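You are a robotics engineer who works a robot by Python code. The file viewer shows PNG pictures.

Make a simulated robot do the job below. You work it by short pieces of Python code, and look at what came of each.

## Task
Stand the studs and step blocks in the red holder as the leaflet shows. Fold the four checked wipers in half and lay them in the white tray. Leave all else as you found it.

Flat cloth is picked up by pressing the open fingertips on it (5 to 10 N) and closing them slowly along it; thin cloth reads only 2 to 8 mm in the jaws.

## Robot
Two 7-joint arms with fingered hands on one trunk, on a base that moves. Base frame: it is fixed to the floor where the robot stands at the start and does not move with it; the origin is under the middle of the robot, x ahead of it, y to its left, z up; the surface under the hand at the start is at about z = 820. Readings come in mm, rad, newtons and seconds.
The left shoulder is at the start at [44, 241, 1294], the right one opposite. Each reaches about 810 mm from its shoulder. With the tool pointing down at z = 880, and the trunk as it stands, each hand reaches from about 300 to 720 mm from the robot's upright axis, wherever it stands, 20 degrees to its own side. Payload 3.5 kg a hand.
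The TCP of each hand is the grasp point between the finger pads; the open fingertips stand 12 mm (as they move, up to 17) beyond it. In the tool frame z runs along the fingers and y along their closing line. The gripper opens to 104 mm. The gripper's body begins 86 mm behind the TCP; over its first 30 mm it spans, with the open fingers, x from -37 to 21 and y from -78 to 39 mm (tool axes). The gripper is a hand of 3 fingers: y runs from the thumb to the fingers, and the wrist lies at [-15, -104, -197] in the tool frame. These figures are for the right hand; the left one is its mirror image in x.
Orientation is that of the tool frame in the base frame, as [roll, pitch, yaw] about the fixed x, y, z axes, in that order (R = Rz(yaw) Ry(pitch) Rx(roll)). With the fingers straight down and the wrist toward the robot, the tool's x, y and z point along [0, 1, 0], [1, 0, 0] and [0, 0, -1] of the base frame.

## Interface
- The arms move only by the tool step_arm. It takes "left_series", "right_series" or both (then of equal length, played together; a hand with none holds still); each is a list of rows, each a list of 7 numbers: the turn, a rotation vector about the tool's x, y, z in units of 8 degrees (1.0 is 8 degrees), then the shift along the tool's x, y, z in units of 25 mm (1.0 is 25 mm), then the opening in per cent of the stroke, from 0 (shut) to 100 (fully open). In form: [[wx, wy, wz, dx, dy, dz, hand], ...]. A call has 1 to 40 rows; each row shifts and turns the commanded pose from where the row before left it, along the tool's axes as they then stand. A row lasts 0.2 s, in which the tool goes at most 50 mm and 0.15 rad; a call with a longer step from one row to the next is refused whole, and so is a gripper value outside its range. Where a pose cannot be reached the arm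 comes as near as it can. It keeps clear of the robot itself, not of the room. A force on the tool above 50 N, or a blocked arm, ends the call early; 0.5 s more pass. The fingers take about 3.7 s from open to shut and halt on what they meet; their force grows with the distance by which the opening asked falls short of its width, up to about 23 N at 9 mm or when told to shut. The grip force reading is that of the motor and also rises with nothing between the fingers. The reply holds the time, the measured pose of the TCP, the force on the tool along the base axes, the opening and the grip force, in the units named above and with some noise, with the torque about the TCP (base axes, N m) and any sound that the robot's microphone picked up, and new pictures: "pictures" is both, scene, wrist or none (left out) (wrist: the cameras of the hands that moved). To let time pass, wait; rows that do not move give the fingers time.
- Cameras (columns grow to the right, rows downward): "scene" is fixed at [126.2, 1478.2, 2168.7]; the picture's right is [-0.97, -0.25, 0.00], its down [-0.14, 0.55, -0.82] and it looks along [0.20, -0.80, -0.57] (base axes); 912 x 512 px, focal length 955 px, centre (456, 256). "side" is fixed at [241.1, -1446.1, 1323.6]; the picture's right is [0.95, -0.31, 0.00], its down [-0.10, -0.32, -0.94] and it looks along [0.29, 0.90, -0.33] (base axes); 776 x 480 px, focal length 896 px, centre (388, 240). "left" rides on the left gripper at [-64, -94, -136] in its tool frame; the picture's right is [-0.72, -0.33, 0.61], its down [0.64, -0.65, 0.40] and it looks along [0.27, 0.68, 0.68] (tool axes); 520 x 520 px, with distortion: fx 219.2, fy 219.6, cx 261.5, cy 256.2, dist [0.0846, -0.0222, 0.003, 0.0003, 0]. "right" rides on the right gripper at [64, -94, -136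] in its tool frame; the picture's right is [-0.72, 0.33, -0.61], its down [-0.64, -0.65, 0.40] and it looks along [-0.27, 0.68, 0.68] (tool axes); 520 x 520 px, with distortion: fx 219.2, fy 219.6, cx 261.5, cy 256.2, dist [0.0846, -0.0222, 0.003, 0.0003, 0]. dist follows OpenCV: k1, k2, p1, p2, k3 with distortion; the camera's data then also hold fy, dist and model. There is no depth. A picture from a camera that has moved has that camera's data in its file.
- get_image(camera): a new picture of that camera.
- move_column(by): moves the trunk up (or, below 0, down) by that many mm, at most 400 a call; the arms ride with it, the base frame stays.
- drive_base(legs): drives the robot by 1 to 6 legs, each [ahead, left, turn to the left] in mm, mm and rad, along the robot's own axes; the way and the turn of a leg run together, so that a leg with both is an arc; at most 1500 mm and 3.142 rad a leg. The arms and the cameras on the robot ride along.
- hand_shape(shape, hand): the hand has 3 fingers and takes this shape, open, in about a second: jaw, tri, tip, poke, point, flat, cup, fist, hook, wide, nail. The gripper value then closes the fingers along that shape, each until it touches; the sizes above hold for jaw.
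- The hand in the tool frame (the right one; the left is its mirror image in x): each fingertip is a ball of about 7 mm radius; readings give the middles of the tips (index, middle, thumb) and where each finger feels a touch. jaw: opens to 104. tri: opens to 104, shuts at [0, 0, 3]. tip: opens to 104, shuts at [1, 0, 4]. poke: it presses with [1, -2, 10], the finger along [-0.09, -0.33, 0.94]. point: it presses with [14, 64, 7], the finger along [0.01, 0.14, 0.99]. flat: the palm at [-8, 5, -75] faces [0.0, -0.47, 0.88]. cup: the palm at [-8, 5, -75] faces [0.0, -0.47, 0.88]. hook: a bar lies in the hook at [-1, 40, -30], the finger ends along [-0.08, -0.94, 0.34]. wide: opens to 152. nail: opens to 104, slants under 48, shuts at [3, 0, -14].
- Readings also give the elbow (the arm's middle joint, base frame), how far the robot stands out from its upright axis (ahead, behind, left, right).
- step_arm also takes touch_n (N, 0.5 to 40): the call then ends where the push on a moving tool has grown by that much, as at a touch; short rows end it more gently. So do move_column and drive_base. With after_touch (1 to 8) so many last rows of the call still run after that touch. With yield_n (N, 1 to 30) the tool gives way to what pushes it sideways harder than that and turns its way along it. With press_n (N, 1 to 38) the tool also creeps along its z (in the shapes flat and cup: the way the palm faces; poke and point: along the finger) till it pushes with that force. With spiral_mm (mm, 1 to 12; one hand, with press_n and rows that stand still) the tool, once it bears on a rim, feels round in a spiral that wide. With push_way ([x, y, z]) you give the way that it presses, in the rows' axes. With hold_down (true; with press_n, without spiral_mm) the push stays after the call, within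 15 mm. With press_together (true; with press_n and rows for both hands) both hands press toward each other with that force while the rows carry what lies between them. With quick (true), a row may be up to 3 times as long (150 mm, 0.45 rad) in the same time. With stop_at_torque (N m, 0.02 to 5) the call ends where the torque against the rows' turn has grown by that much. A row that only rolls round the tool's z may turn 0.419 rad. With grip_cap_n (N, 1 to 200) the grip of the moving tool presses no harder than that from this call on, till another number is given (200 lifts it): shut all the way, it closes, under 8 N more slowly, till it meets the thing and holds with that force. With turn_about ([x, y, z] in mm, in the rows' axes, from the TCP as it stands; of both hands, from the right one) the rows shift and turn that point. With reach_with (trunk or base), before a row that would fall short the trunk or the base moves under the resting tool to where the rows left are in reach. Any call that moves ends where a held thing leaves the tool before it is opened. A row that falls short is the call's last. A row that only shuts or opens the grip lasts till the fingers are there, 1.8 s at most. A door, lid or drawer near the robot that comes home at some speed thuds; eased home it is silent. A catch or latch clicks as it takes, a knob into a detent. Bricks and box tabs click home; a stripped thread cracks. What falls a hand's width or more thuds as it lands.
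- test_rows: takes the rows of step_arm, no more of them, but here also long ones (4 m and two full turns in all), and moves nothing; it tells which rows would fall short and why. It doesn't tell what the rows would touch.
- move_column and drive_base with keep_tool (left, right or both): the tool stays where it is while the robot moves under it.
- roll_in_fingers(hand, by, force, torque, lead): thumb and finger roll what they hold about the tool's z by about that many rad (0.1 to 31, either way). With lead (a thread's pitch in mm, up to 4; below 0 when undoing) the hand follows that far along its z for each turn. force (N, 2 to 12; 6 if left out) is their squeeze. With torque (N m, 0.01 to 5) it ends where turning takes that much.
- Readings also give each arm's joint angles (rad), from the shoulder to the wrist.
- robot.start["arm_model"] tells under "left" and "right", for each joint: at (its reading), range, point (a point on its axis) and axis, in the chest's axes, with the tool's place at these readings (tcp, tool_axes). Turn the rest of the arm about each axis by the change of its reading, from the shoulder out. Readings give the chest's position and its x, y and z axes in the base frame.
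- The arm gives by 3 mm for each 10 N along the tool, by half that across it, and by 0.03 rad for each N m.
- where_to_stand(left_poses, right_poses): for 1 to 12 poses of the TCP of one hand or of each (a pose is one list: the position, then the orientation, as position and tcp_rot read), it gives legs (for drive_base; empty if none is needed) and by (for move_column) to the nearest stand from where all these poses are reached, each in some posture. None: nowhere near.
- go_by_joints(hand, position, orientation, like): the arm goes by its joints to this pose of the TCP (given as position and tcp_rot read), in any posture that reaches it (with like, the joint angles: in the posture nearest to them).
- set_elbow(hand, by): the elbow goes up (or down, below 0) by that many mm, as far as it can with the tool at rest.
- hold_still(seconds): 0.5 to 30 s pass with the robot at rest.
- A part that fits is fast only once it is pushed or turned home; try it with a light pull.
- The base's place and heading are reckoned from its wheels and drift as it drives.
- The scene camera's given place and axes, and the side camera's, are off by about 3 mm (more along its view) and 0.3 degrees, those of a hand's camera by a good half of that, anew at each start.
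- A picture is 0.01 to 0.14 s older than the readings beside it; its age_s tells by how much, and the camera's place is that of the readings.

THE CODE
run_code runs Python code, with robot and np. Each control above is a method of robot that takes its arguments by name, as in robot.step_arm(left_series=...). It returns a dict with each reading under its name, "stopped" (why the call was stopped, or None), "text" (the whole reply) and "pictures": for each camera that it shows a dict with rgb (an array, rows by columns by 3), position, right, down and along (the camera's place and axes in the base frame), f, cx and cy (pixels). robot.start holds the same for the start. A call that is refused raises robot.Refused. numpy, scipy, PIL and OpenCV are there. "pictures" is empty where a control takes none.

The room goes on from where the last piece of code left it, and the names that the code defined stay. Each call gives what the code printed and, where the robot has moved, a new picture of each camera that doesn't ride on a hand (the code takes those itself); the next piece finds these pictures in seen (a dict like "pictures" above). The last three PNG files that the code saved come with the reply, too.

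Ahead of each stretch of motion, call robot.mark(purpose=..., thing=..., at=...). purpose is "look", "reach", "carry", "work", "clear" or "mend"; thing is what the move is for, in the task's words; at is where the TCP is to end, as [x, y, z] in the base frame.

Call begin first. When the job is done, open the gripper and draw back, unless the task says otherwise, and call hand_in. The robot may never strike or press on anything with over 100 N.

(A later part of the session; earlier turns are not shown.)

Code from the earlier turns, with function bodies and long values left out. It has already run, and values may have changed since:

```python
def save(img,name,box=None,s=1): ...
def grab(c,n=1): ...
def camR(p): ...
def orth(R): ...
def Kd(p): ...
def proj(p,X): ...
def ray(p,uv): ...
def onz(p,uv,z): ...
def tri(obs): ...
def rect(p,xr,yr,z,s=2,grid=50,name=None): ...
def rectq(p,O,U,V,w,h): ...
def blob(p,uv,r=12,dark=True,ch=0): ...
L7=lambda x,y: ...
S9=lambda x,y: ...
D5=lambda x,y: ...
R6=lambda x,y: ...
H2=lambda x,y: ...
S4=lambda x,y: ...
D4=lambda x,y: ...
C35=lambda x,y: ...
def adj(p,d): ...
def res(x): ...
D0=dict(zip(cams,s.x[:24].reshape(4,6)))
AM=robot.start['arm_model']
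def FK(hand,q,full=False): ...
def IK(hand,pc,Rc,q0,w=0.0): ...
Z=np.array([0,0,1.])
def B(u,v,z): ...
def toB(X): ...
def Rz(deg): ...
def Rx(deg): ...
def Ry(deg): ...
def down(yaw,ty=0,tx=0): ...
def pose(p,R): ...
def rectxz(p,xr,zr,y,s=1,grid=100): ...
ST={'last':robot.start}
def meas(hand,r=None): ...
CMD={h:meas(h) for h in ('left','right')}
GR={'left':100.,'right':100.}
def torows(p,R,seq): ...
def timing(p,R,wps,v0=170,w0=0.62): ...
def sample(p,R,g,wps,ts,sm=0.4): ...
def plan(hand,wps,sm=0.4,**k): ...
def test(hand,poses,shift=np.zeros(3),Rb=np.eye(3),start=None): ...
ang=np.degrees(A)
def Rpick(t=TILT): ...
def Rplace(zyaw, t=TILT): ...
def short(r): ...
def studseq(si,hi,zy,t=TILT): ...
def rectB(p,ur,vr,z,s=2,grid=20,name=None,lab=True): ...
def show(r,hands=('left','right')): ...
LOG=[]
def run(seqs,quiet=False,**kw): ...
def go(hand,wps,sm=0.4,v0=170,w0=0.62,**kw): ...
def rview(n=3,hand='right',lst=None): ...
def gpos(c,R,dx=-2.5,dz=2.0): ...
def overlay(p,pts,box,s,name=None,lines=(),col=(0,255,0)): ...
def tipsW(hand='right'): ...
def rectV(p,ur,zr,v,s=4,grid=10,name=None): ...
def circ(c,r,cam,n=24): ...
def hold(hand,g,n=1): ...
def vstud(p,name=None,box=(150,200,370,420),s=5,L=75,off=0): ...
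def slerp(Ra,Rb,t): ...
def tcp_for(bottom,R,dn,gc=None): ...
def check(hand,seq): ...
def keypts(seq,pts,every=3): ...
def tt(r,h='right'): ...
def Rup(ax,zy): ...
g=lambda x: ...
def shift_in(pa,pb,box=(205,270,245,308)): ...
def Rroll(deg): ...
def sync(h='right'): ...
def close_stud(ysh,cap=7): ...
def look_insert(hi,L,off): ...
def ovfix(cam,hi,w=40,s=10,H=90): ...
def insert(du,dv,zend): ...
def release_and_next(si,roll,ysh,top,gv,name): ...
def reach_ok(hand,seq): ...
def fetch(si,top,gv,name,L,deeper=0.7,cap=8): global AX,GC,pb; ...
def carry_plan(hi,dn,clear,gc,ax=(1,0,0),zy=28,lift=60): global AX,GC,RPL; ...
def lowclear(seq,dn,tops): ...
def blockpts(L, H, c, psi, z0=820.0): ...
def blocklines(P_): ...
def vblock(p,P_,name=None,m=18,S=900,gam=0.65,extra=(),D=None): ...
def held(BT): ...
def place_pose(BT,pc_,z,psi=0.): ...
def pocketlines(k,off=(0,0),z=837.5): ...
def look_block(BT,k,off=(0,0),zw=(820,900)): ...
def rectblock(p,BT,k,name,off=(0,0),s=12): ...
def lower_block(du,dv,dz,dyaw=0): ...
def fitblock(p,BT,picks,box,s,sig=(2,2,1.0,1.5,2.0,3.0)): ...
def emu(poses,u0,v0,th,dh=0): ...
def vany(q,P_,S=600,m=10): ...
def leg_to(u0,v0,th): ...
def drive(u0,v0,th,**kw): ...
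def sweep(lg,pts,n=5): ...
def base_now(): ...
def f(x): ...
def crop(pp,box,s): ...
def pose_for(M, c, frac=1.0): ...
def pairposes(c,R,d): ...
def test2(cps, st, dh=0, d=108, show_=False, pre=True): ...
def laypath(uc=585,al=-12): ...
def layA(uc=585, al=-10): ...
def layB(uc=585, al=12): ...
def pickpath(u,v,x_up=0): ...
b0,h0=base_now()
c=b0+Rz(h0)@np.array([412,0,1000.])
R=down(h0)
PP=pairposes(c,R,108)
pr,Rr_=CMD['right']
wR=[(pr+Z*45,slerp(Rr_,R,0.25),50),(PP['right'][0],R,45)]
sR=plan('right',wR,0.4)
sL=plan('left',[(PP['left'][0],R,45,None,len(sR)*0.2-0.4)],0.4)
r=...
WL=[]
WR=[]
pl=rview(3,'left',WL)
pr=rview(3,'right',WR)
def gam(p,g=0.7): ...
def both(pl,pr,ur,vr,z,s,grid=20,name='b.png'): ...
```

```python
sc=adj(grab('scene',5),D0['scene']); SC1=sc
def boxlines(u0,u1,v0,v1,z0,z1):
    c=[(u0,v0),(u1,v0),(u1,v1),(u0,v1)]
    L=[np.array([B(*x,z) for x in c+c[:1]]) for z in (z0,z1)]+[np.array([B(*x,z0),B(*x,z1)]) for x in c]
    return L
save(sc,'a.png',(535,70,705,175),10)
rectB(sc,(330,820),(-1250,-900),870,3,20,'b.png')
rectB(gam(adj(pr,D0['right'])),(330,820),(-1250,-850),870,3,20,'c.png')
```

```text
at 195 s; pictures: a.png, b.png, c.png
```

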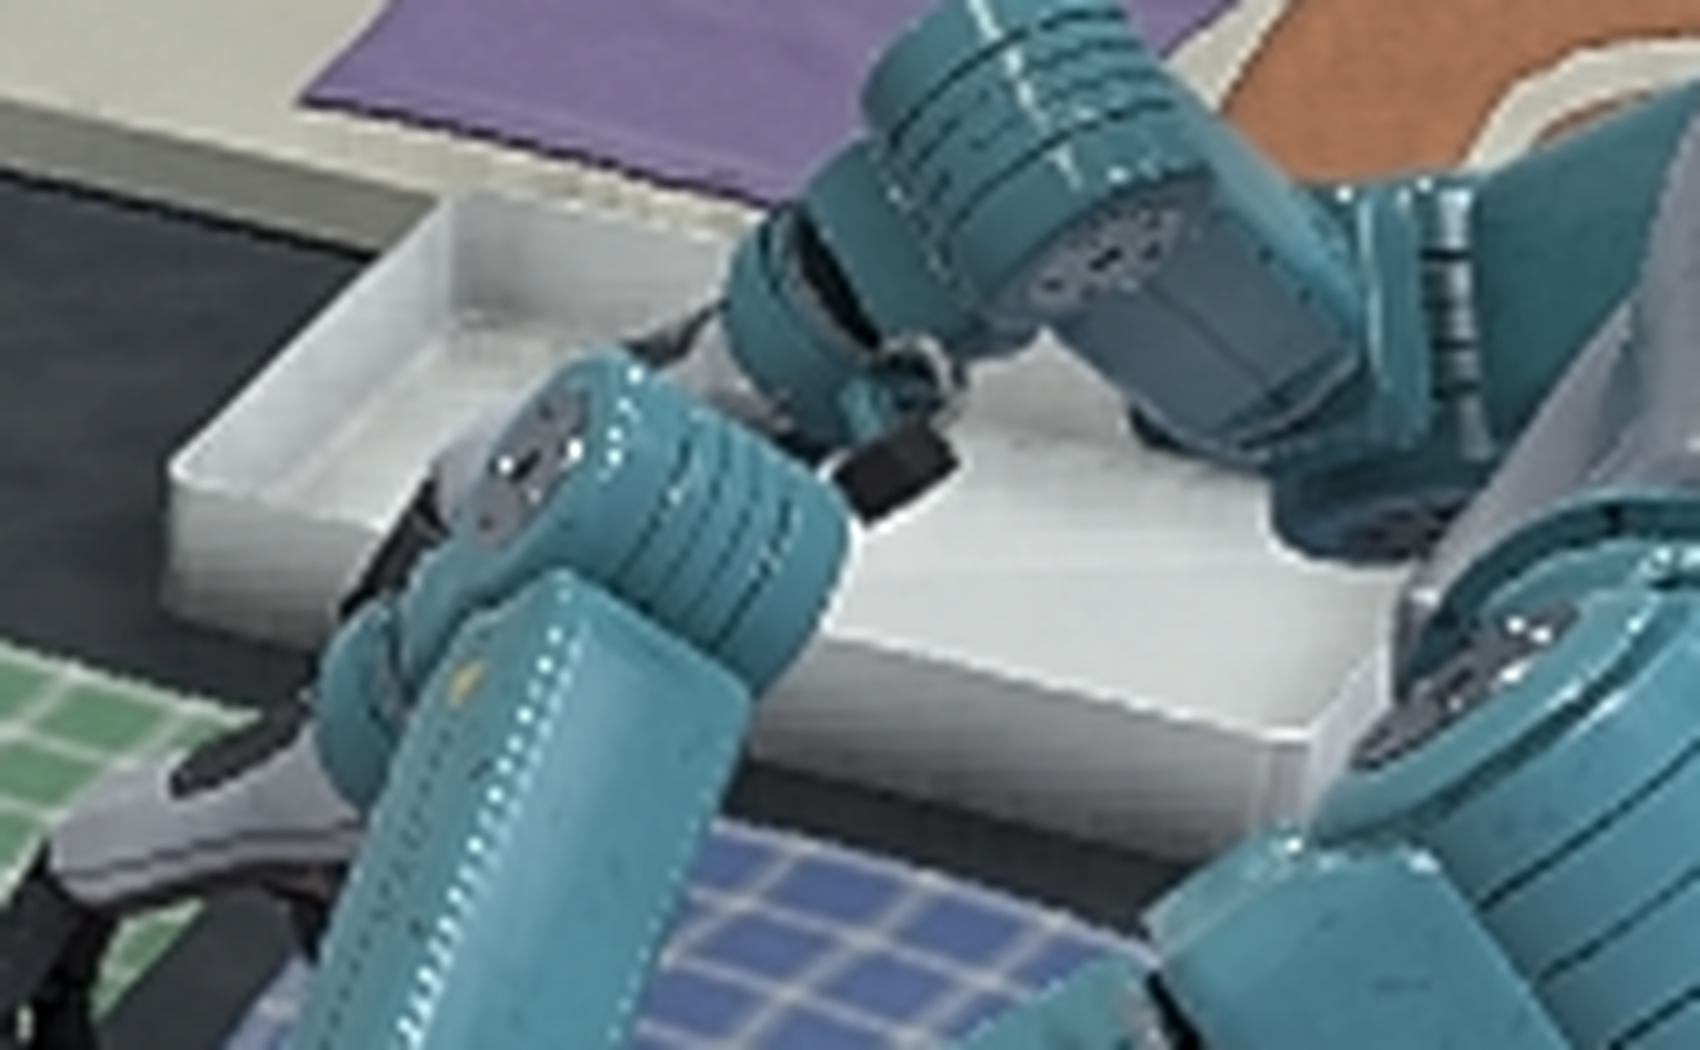

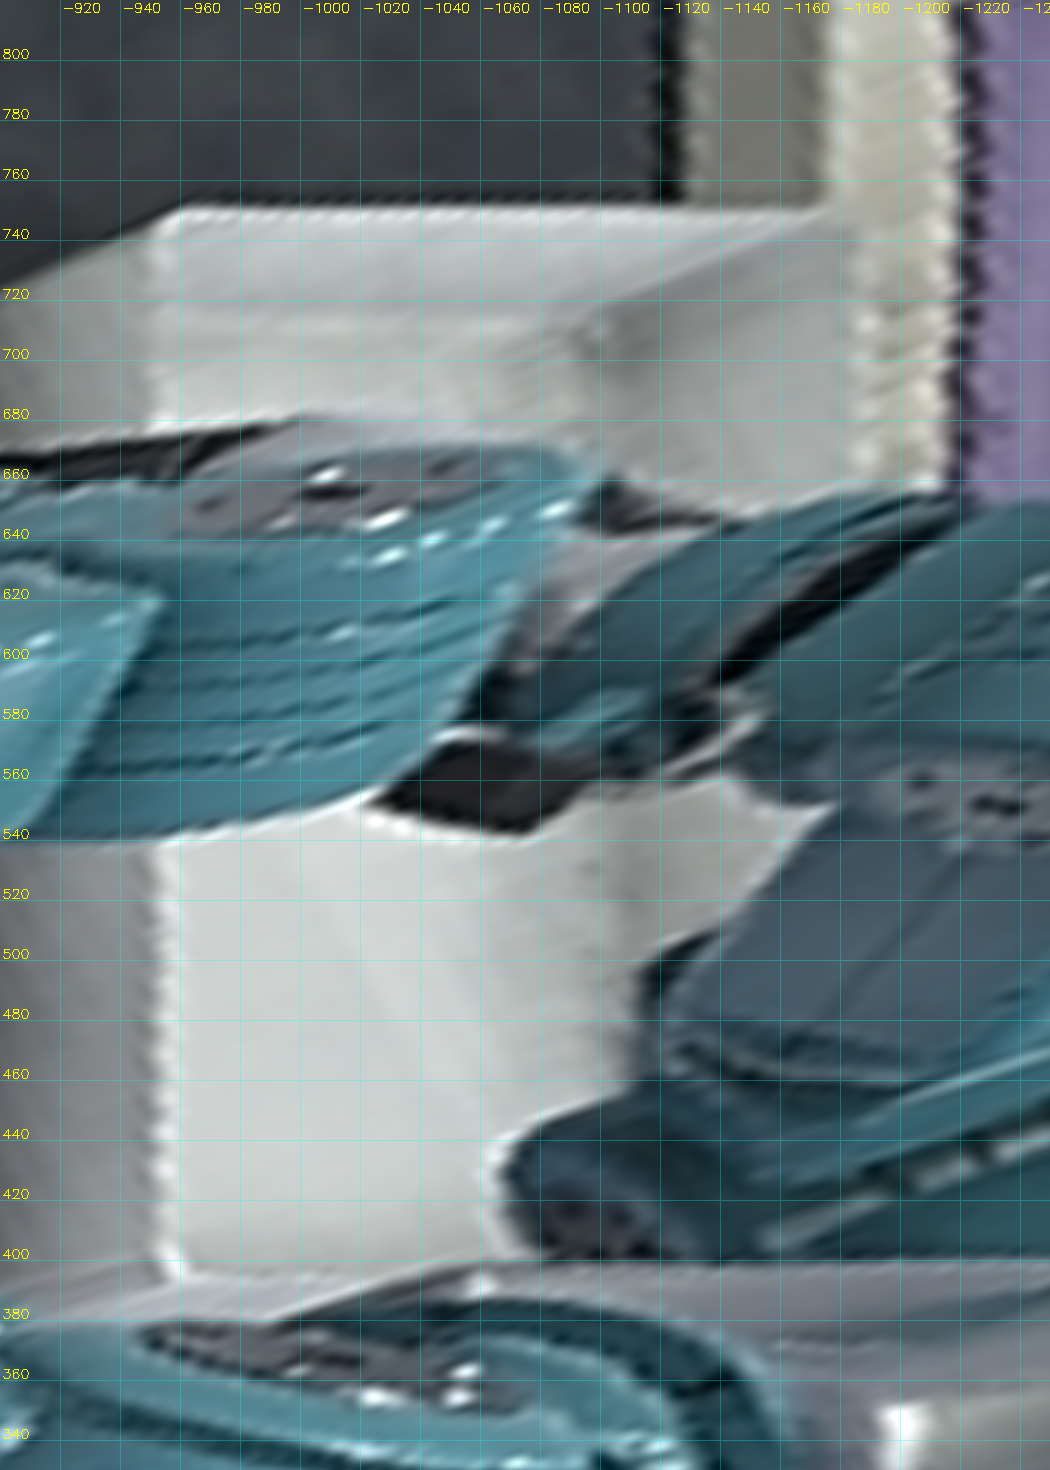

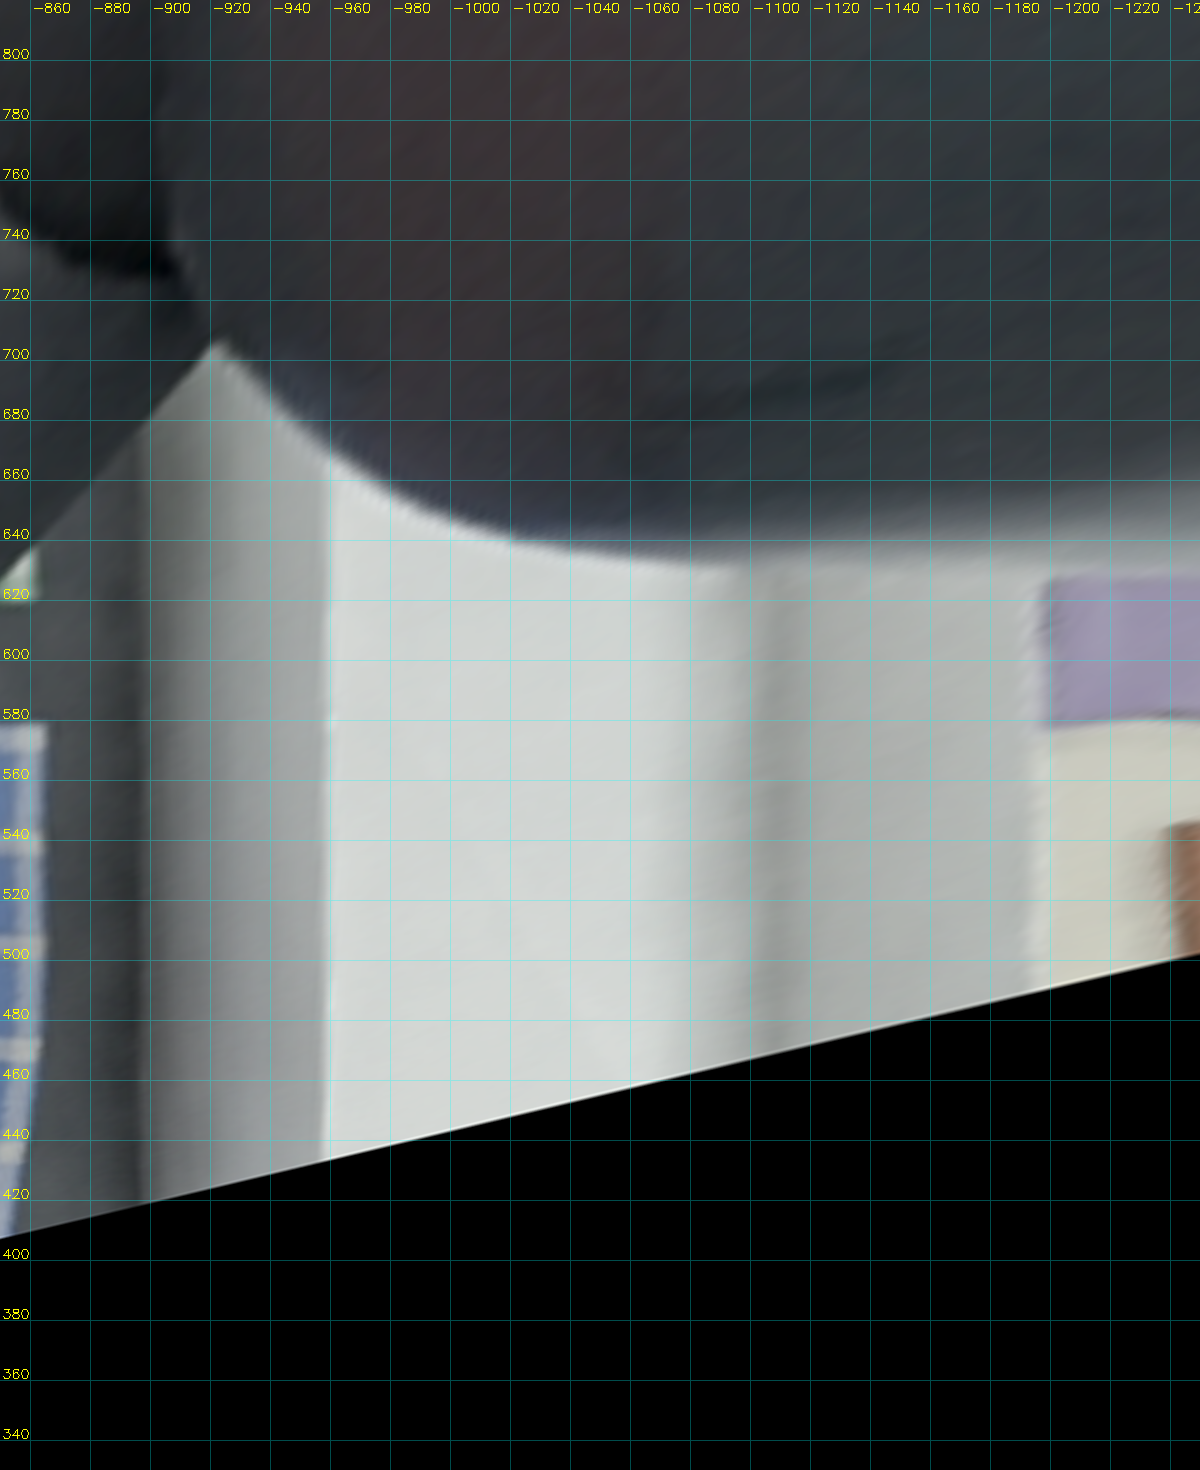

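```python
def plan2(wl,wr,sm=0.4,**k):
    W={'left':wl,'right':wr}; ts=np.max([timing(*CMD[h],W[h],**k) for h in W],0)
    return {h:sample(*CMD[h],GR[h],W[h],ts,sm) for h in W}
def ok2(S):
    a={h+'_series':torows(*CMD[h],s if len(s)<=40 else s[::-2][::-1]) for h,s in S.items()}
    t=robot.test_rows(**a)['text']
    if not t.startswith('every'): print(t)
    return t.startswith('every')
def sync2(): sync('left'); sync('right')
def pinchpts(L,Rr,tx=-0.8):
    d=B(*L,0)-B(*Rr,0); psi=np.degrees(np.arctan2(d[1],d[0]))-90
    return down(psi,0,tx)
sync2()
Lp,Rp=(490,-383),(492,-601); Rg=pinchpts(Lp,Rp)
S=plan2([(B(*Lp,870),Rg,45,170),(B(*Lp,839),Rg,45,80)],[(B(*Rp,870),Rg,45,170),(B(*Rp,839),Rg,45,80)])
robot.mark(purpose='reach',thing='red checked wiper',at=list(map(float,B(*Rp,833))))
if ok2(S): r=run(S)
def look2(n=2,name='a.png'):
    pl=rview(n,'left',WL); pr=rview(n,'right',WR)
    save(np.hstack([gam(pl,0.8)['rgb'],gam(pr,0.8)['rgb']]),name,None,1.8); return pl,pr
pl,pr=look2()
```

```text
t 197.1 stopped: None base [-37.5, -494.5, -0.264] chest [-7.5, -503.6, 1237.9]
  left B [ 489.58 -383.88  839.  ] err [-0.63 -0.74  0.  ] [ 0.31 -0.    0.27] F [0.4, 0.4, -0.3] w 46.7 gf 0.1 elb [249.0, -176.0, 1009.0]
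    q [0.616, 0.578, -1.155, 2.112, 0.086, -1.536, 1.237] tips [[-6.0, 29.9, 3.9], [10.1, 30.0, 3.5], [0.8, -31.1, 2.6]]
  right B [ 491.92 -601.37  839.2 ] err [-0.17 -0.34  0.2 ] [ 0.08  0.   -0.24] F [-0.3, -0.7, 0.0] w 46.7 gf 0.1 elb [46.0, -913.0, 1006.0]
    q [0.602, 0.567, -1.126, 2.096, 0.093, -1.499, 1.171] tips [[6.2, 31.0, 4.5], [-10.8, 31.2, 4.0], [0.0, -31.9, 3.6]]
  > left joints allow a turn about the tool's z of: [4.363, -0.698]
  > right joints allow a turn about the tool's z of: [1.047, -4.189]
at 197 s; pictures: scene, side, a.png
```

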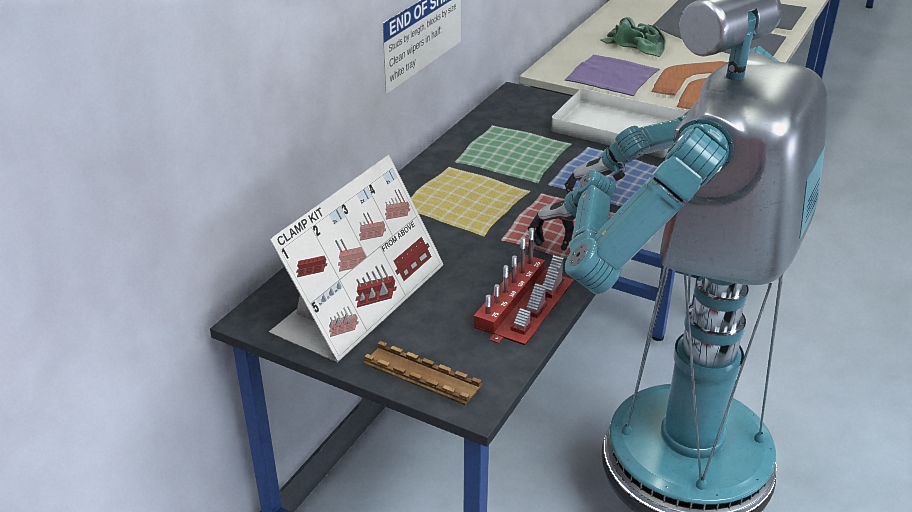

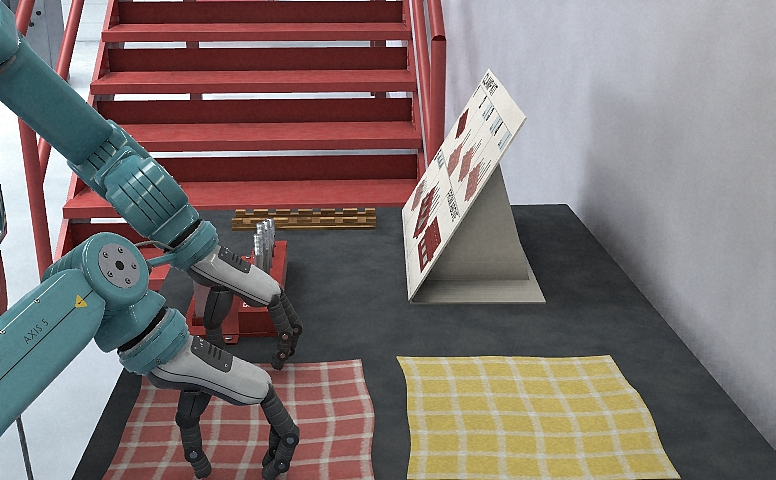

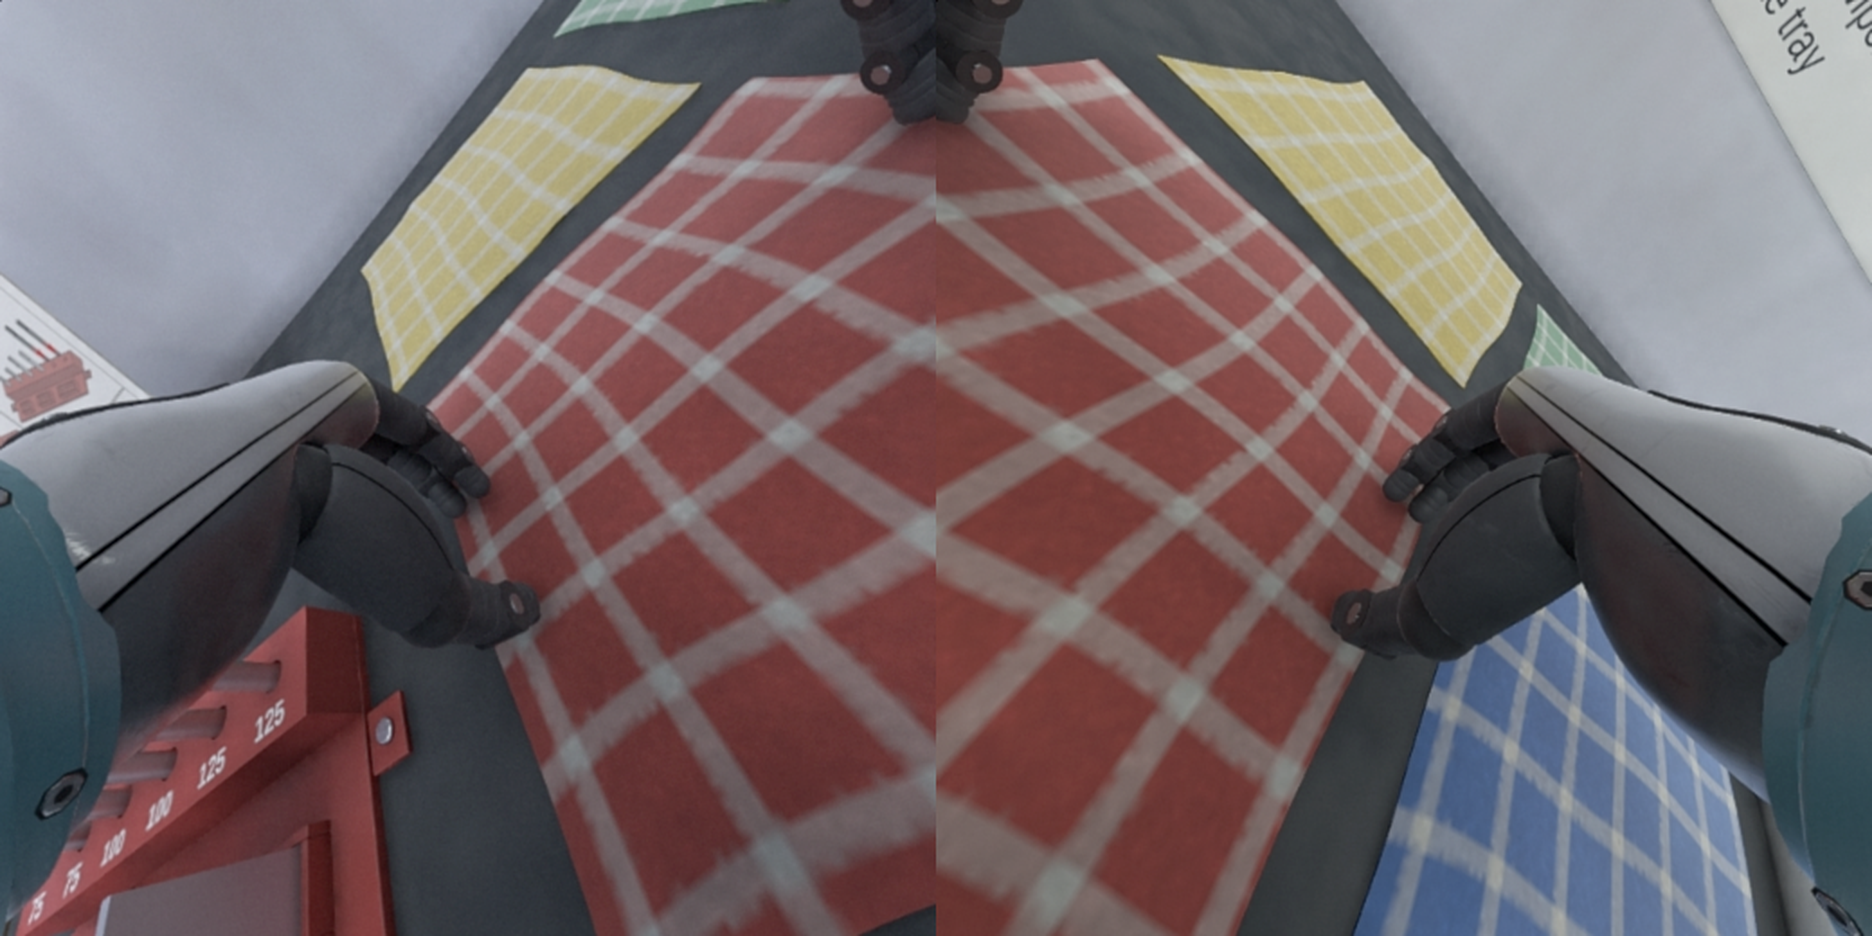

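```python
def pinch(g0=45,n0=6,n1=11,n2=3,F=7):
    gs=[g0]*n0+list(np.linspace(g0,0,n1+1)[1:])+[0]*n2
    rows=[[0,0,0,0,0,0,float(g)] for g in gs]
    r=robot.step_arm(left_series=rows,right_series=rows,press_n=F,pictures='none'); ST['last']=r; LOG.append(r)
    GR['left']=GR['right']=0.; show(r); sync2(); return r
robot.mark(purpose='work',thing='red checked wiper',at=list(map(float,B(*Rp,832))))
r=pinch()
pl,pr=look2()
sd=grab('side',3); save(sd,'b.png',(80,250,440,480),4)
```

```text
t 199.8 stopped: stopped in row 8 (right hand): the held thing left the tool; the commanded pose is now the measured one base [-37.4, -494.5, -0.264] chest [-7.6, -503.5, 1237.9]
  left B [ 491.66 -383.55  832.2 ] err [ 1.47 -0.94 -6.8 ] [-0.32 -0.12  0.16] F [1.1, 1.2, 1.2] w 25.6 gf 4.1 elb [246.0, -176.0, 1007.0]
    q [0.604, 0.578, -1.161, 2.093, 0.061, -1.508, 1.241] tips [[-6.3, 16.9, 2.4], [11.0, 20.6, 4.1], [0.6, -15.8, 2.0]]
  right B [ 494.25 -600.77  832.7 ] err [ 2.23 -0.34 -6.3 ] [-0.32  0.18 -0.24] F [1.7, -0.4, 5.2] w 36.5 gf 0.0 elb [44.0, -911.0, 1004.1]
    q [0.592, 0.564, -1.127, 2.073, 0.075, -1.473, 1.173] tips [[6.2, 27.1, 4.2], [-11.0, 26.0, 4.0], [0.0, -23.8, 2.6]]
  > left joints allow a turn about the tool's z of: [4.363, -1.047]
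  > right joints allow a turn about the tool's z of: [1.047, -4.189]
  > stopped in row 8 (right hand): the held thing left the tool; the commanded pose is now the measured one
at 200 s; pictures: scene, side, a.png, b.png
```

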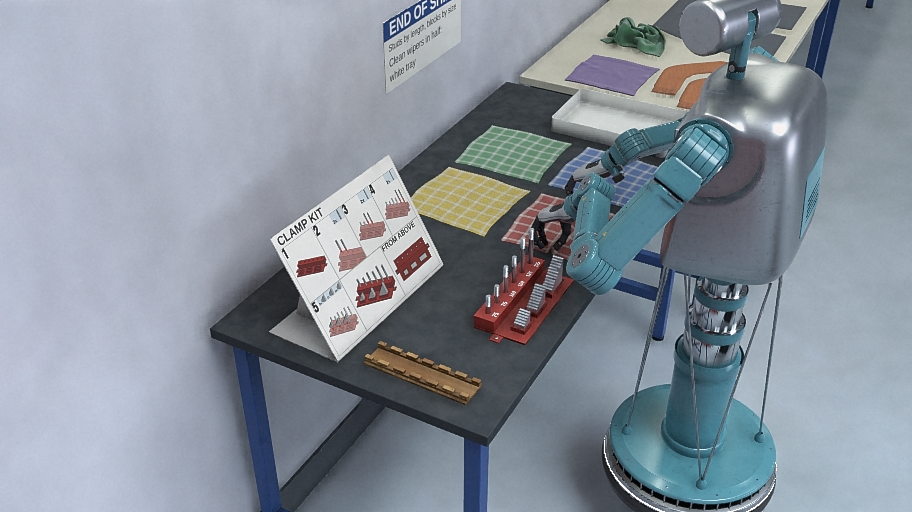

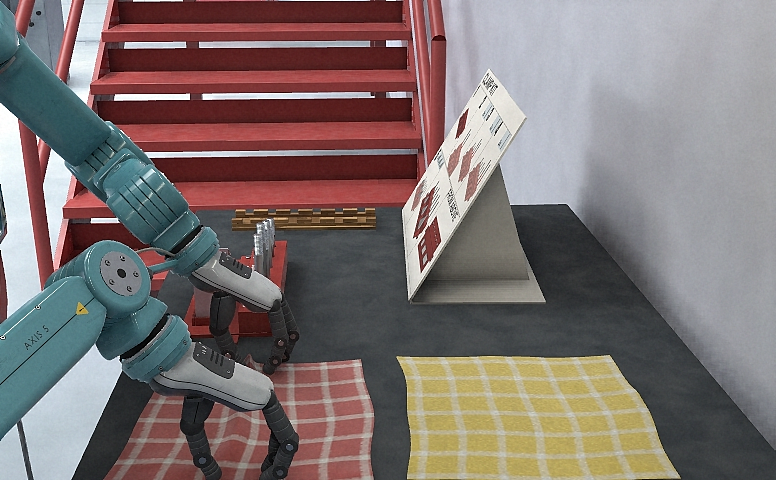

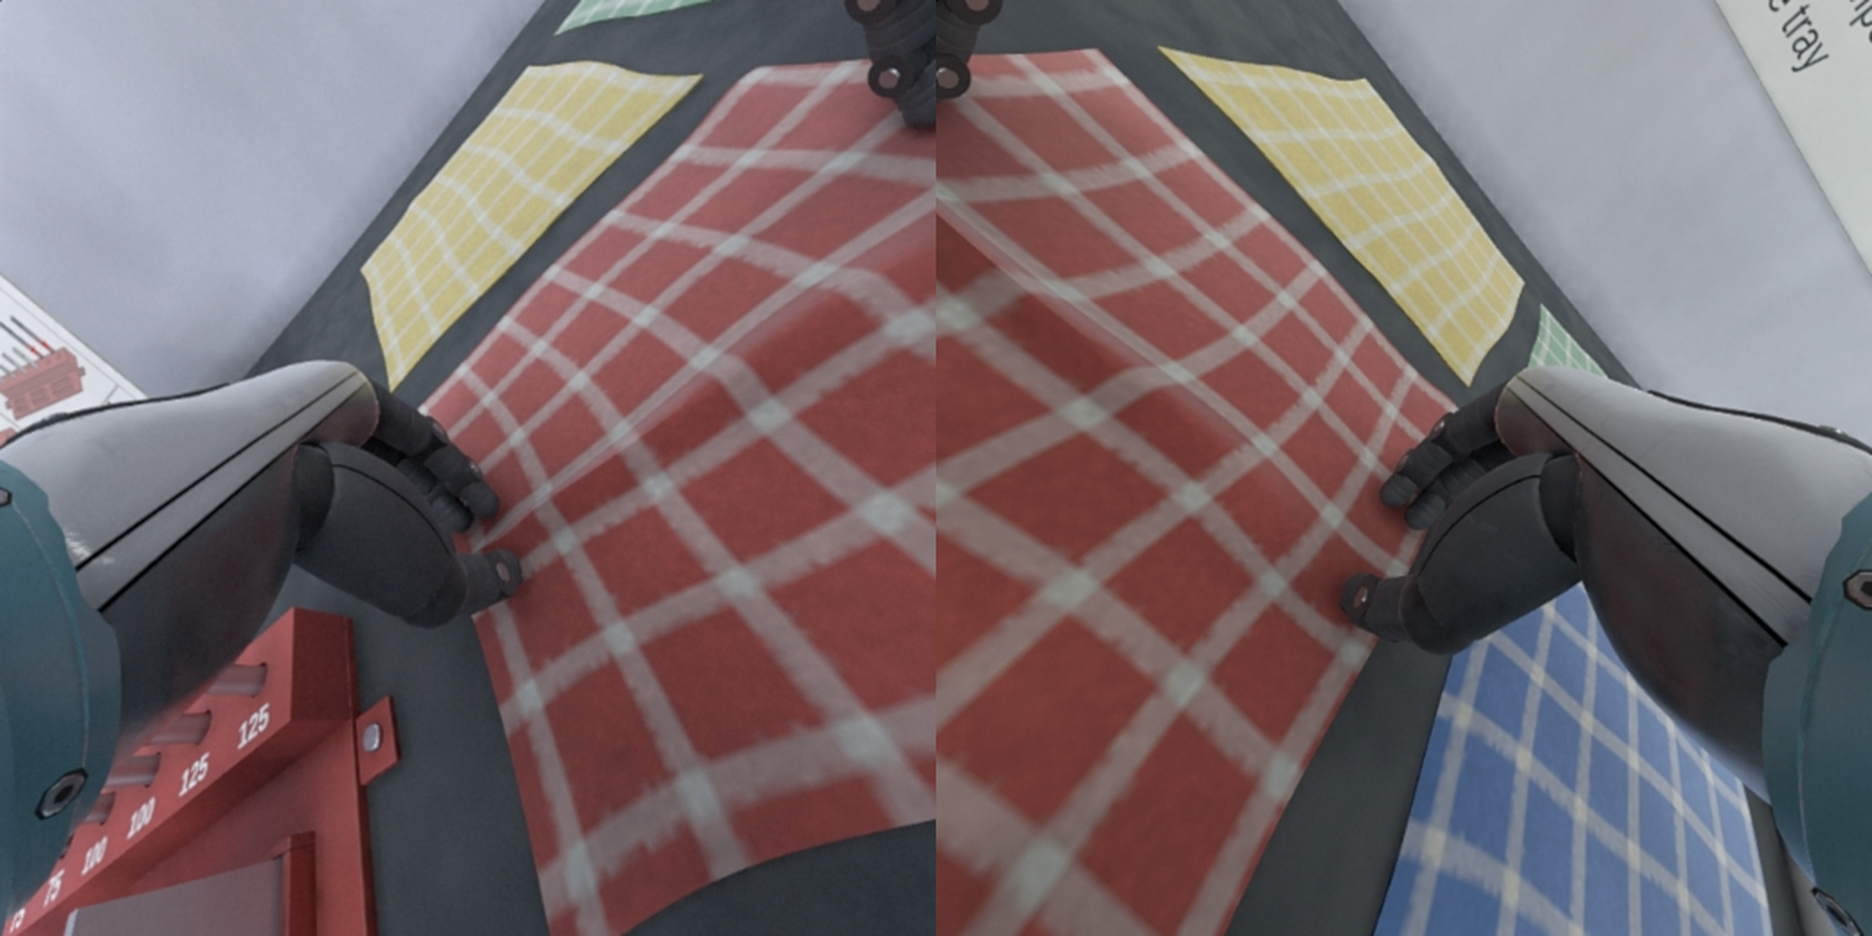

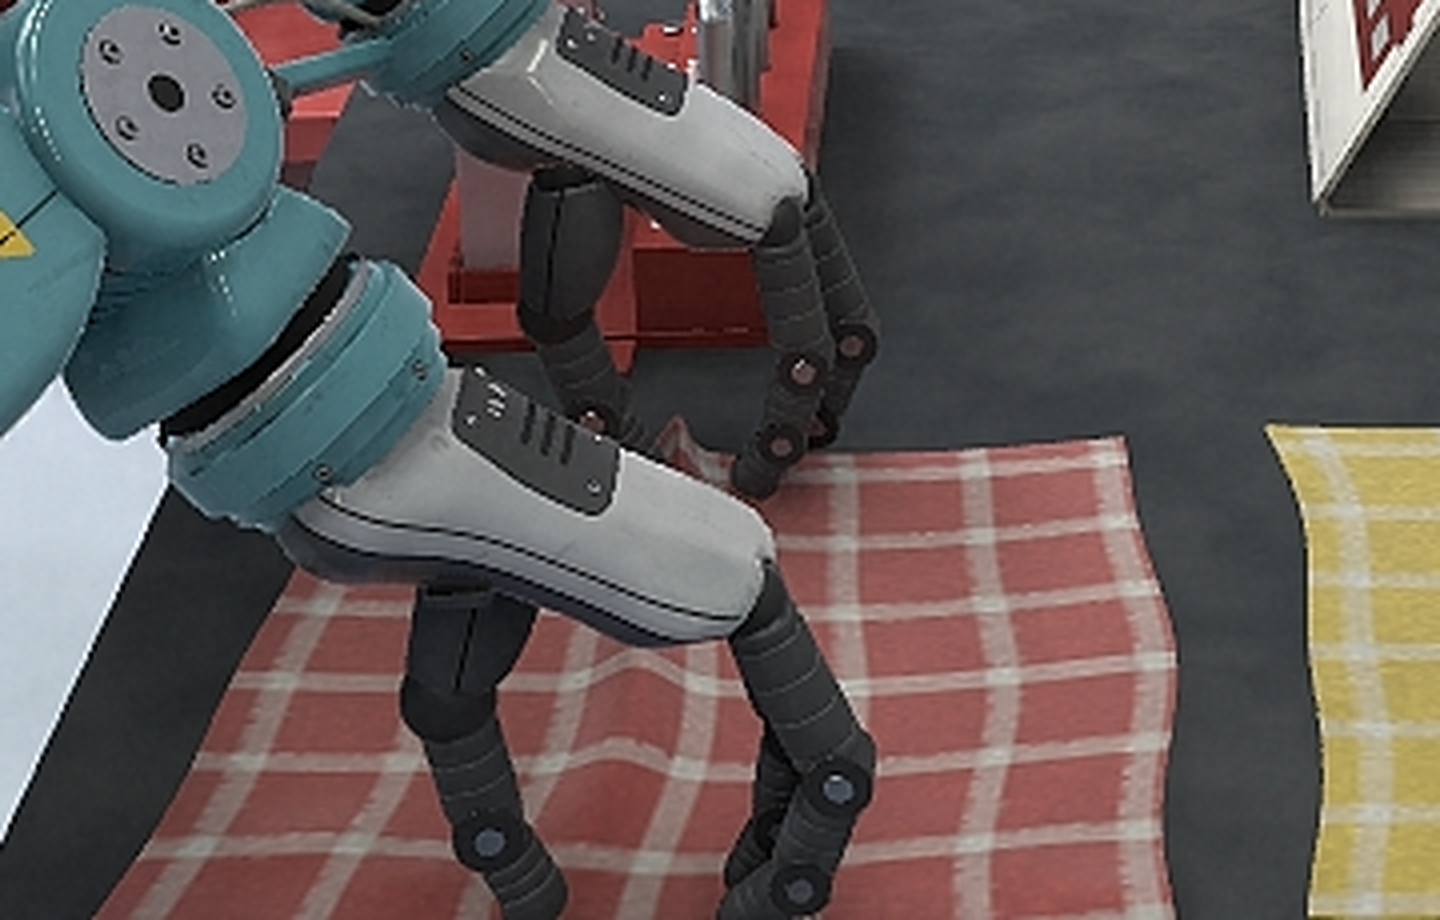

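```python
print(ST['last']['text'])
both(pl,pr,(340,660),(-640,-330),822,3,name='a.png')
sd=adj(grab('side',4),D0['side']); rectB(sd,(340,660),(-640,-330),822,3,20,'b.png')
def cropim(pp,box,s,g=0.7): return crop(gam(pp,g/0.65),box,s)
save(np.hstack([cropim(pl,(220,230,340,370),7),cropim(pr,(190,230,310,370),7)]),'c.png')
```

```text
time: 199.8
left_position: [380.4, -494.1, 832.2]
left_tcp_rot: [3.122, 0.002, 1.325]
left_contact_force: [1.1, 1.2, 1.2]
left_mean force: [-0.85, 0.07, 4.51]
left_moment: [-0.24, -0.09, -0.13]
left_gripper_width: 25.6
left_grasp_force: 4.1
left_shape: jaw
left_fingertips: [[-6.3, 16.9, 2.4], [11.0, 20.6, 4.1], [0.6, -15.8, 2.0]]
left_joint angles: [0.604, 0.578, -1.161, 2.093, 0.061, -1.508, 1.241]
left_elbow: [246.0, -176.0, 1007.0]
right_position: [328.7, -705.1, 832.7]
right_tcp_rot: [3.122, -0.003, 1.332]
right_contact_force: [1.7, -0.4, 5.2]
right_mean force: [-0.33, -0.06, 4.26]
right_moment: [0.04, 0.04, 0.01]
right_gripper_width: 36.5
right_grasp_force: 0.0
right_shape: jaw
right_fingertips: [[6.2, 27.1, 4.2], [-11.0, 26.0, 4.0], [0.0, -23.8, 2.6]]
right_joint angles: [0.592, 0.564, -1.127, 2.073, 0.075, -1.473, 1.173]
right_elbow: [44.0, -911.0, 1004.1]
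left joints allow a turn about the tool's z of: [4.363, -1.047]
right joints allow a turn about the tool's z of: [1.047, -4.189]
trunk travel left (down, up): [-332.0, 422.0]
robot x, y, heading: [-37.4, -494.5, -0.264]
stands out: [480.0, 240.0, 450.0, 450.0]
chest position: [-7.6, -503.5, 1237.9]
chest axes: [[0.9596, -0.2617, -0.103], [0.2631, 0.9648, -0.0001], [0.0994, -0.027, 0.9947]]
stopped in row 8 (right hand): the held thing left the tool; the commanded pose is now the measured one
at 200 s; pictures: a.png, b.png, c.png
```

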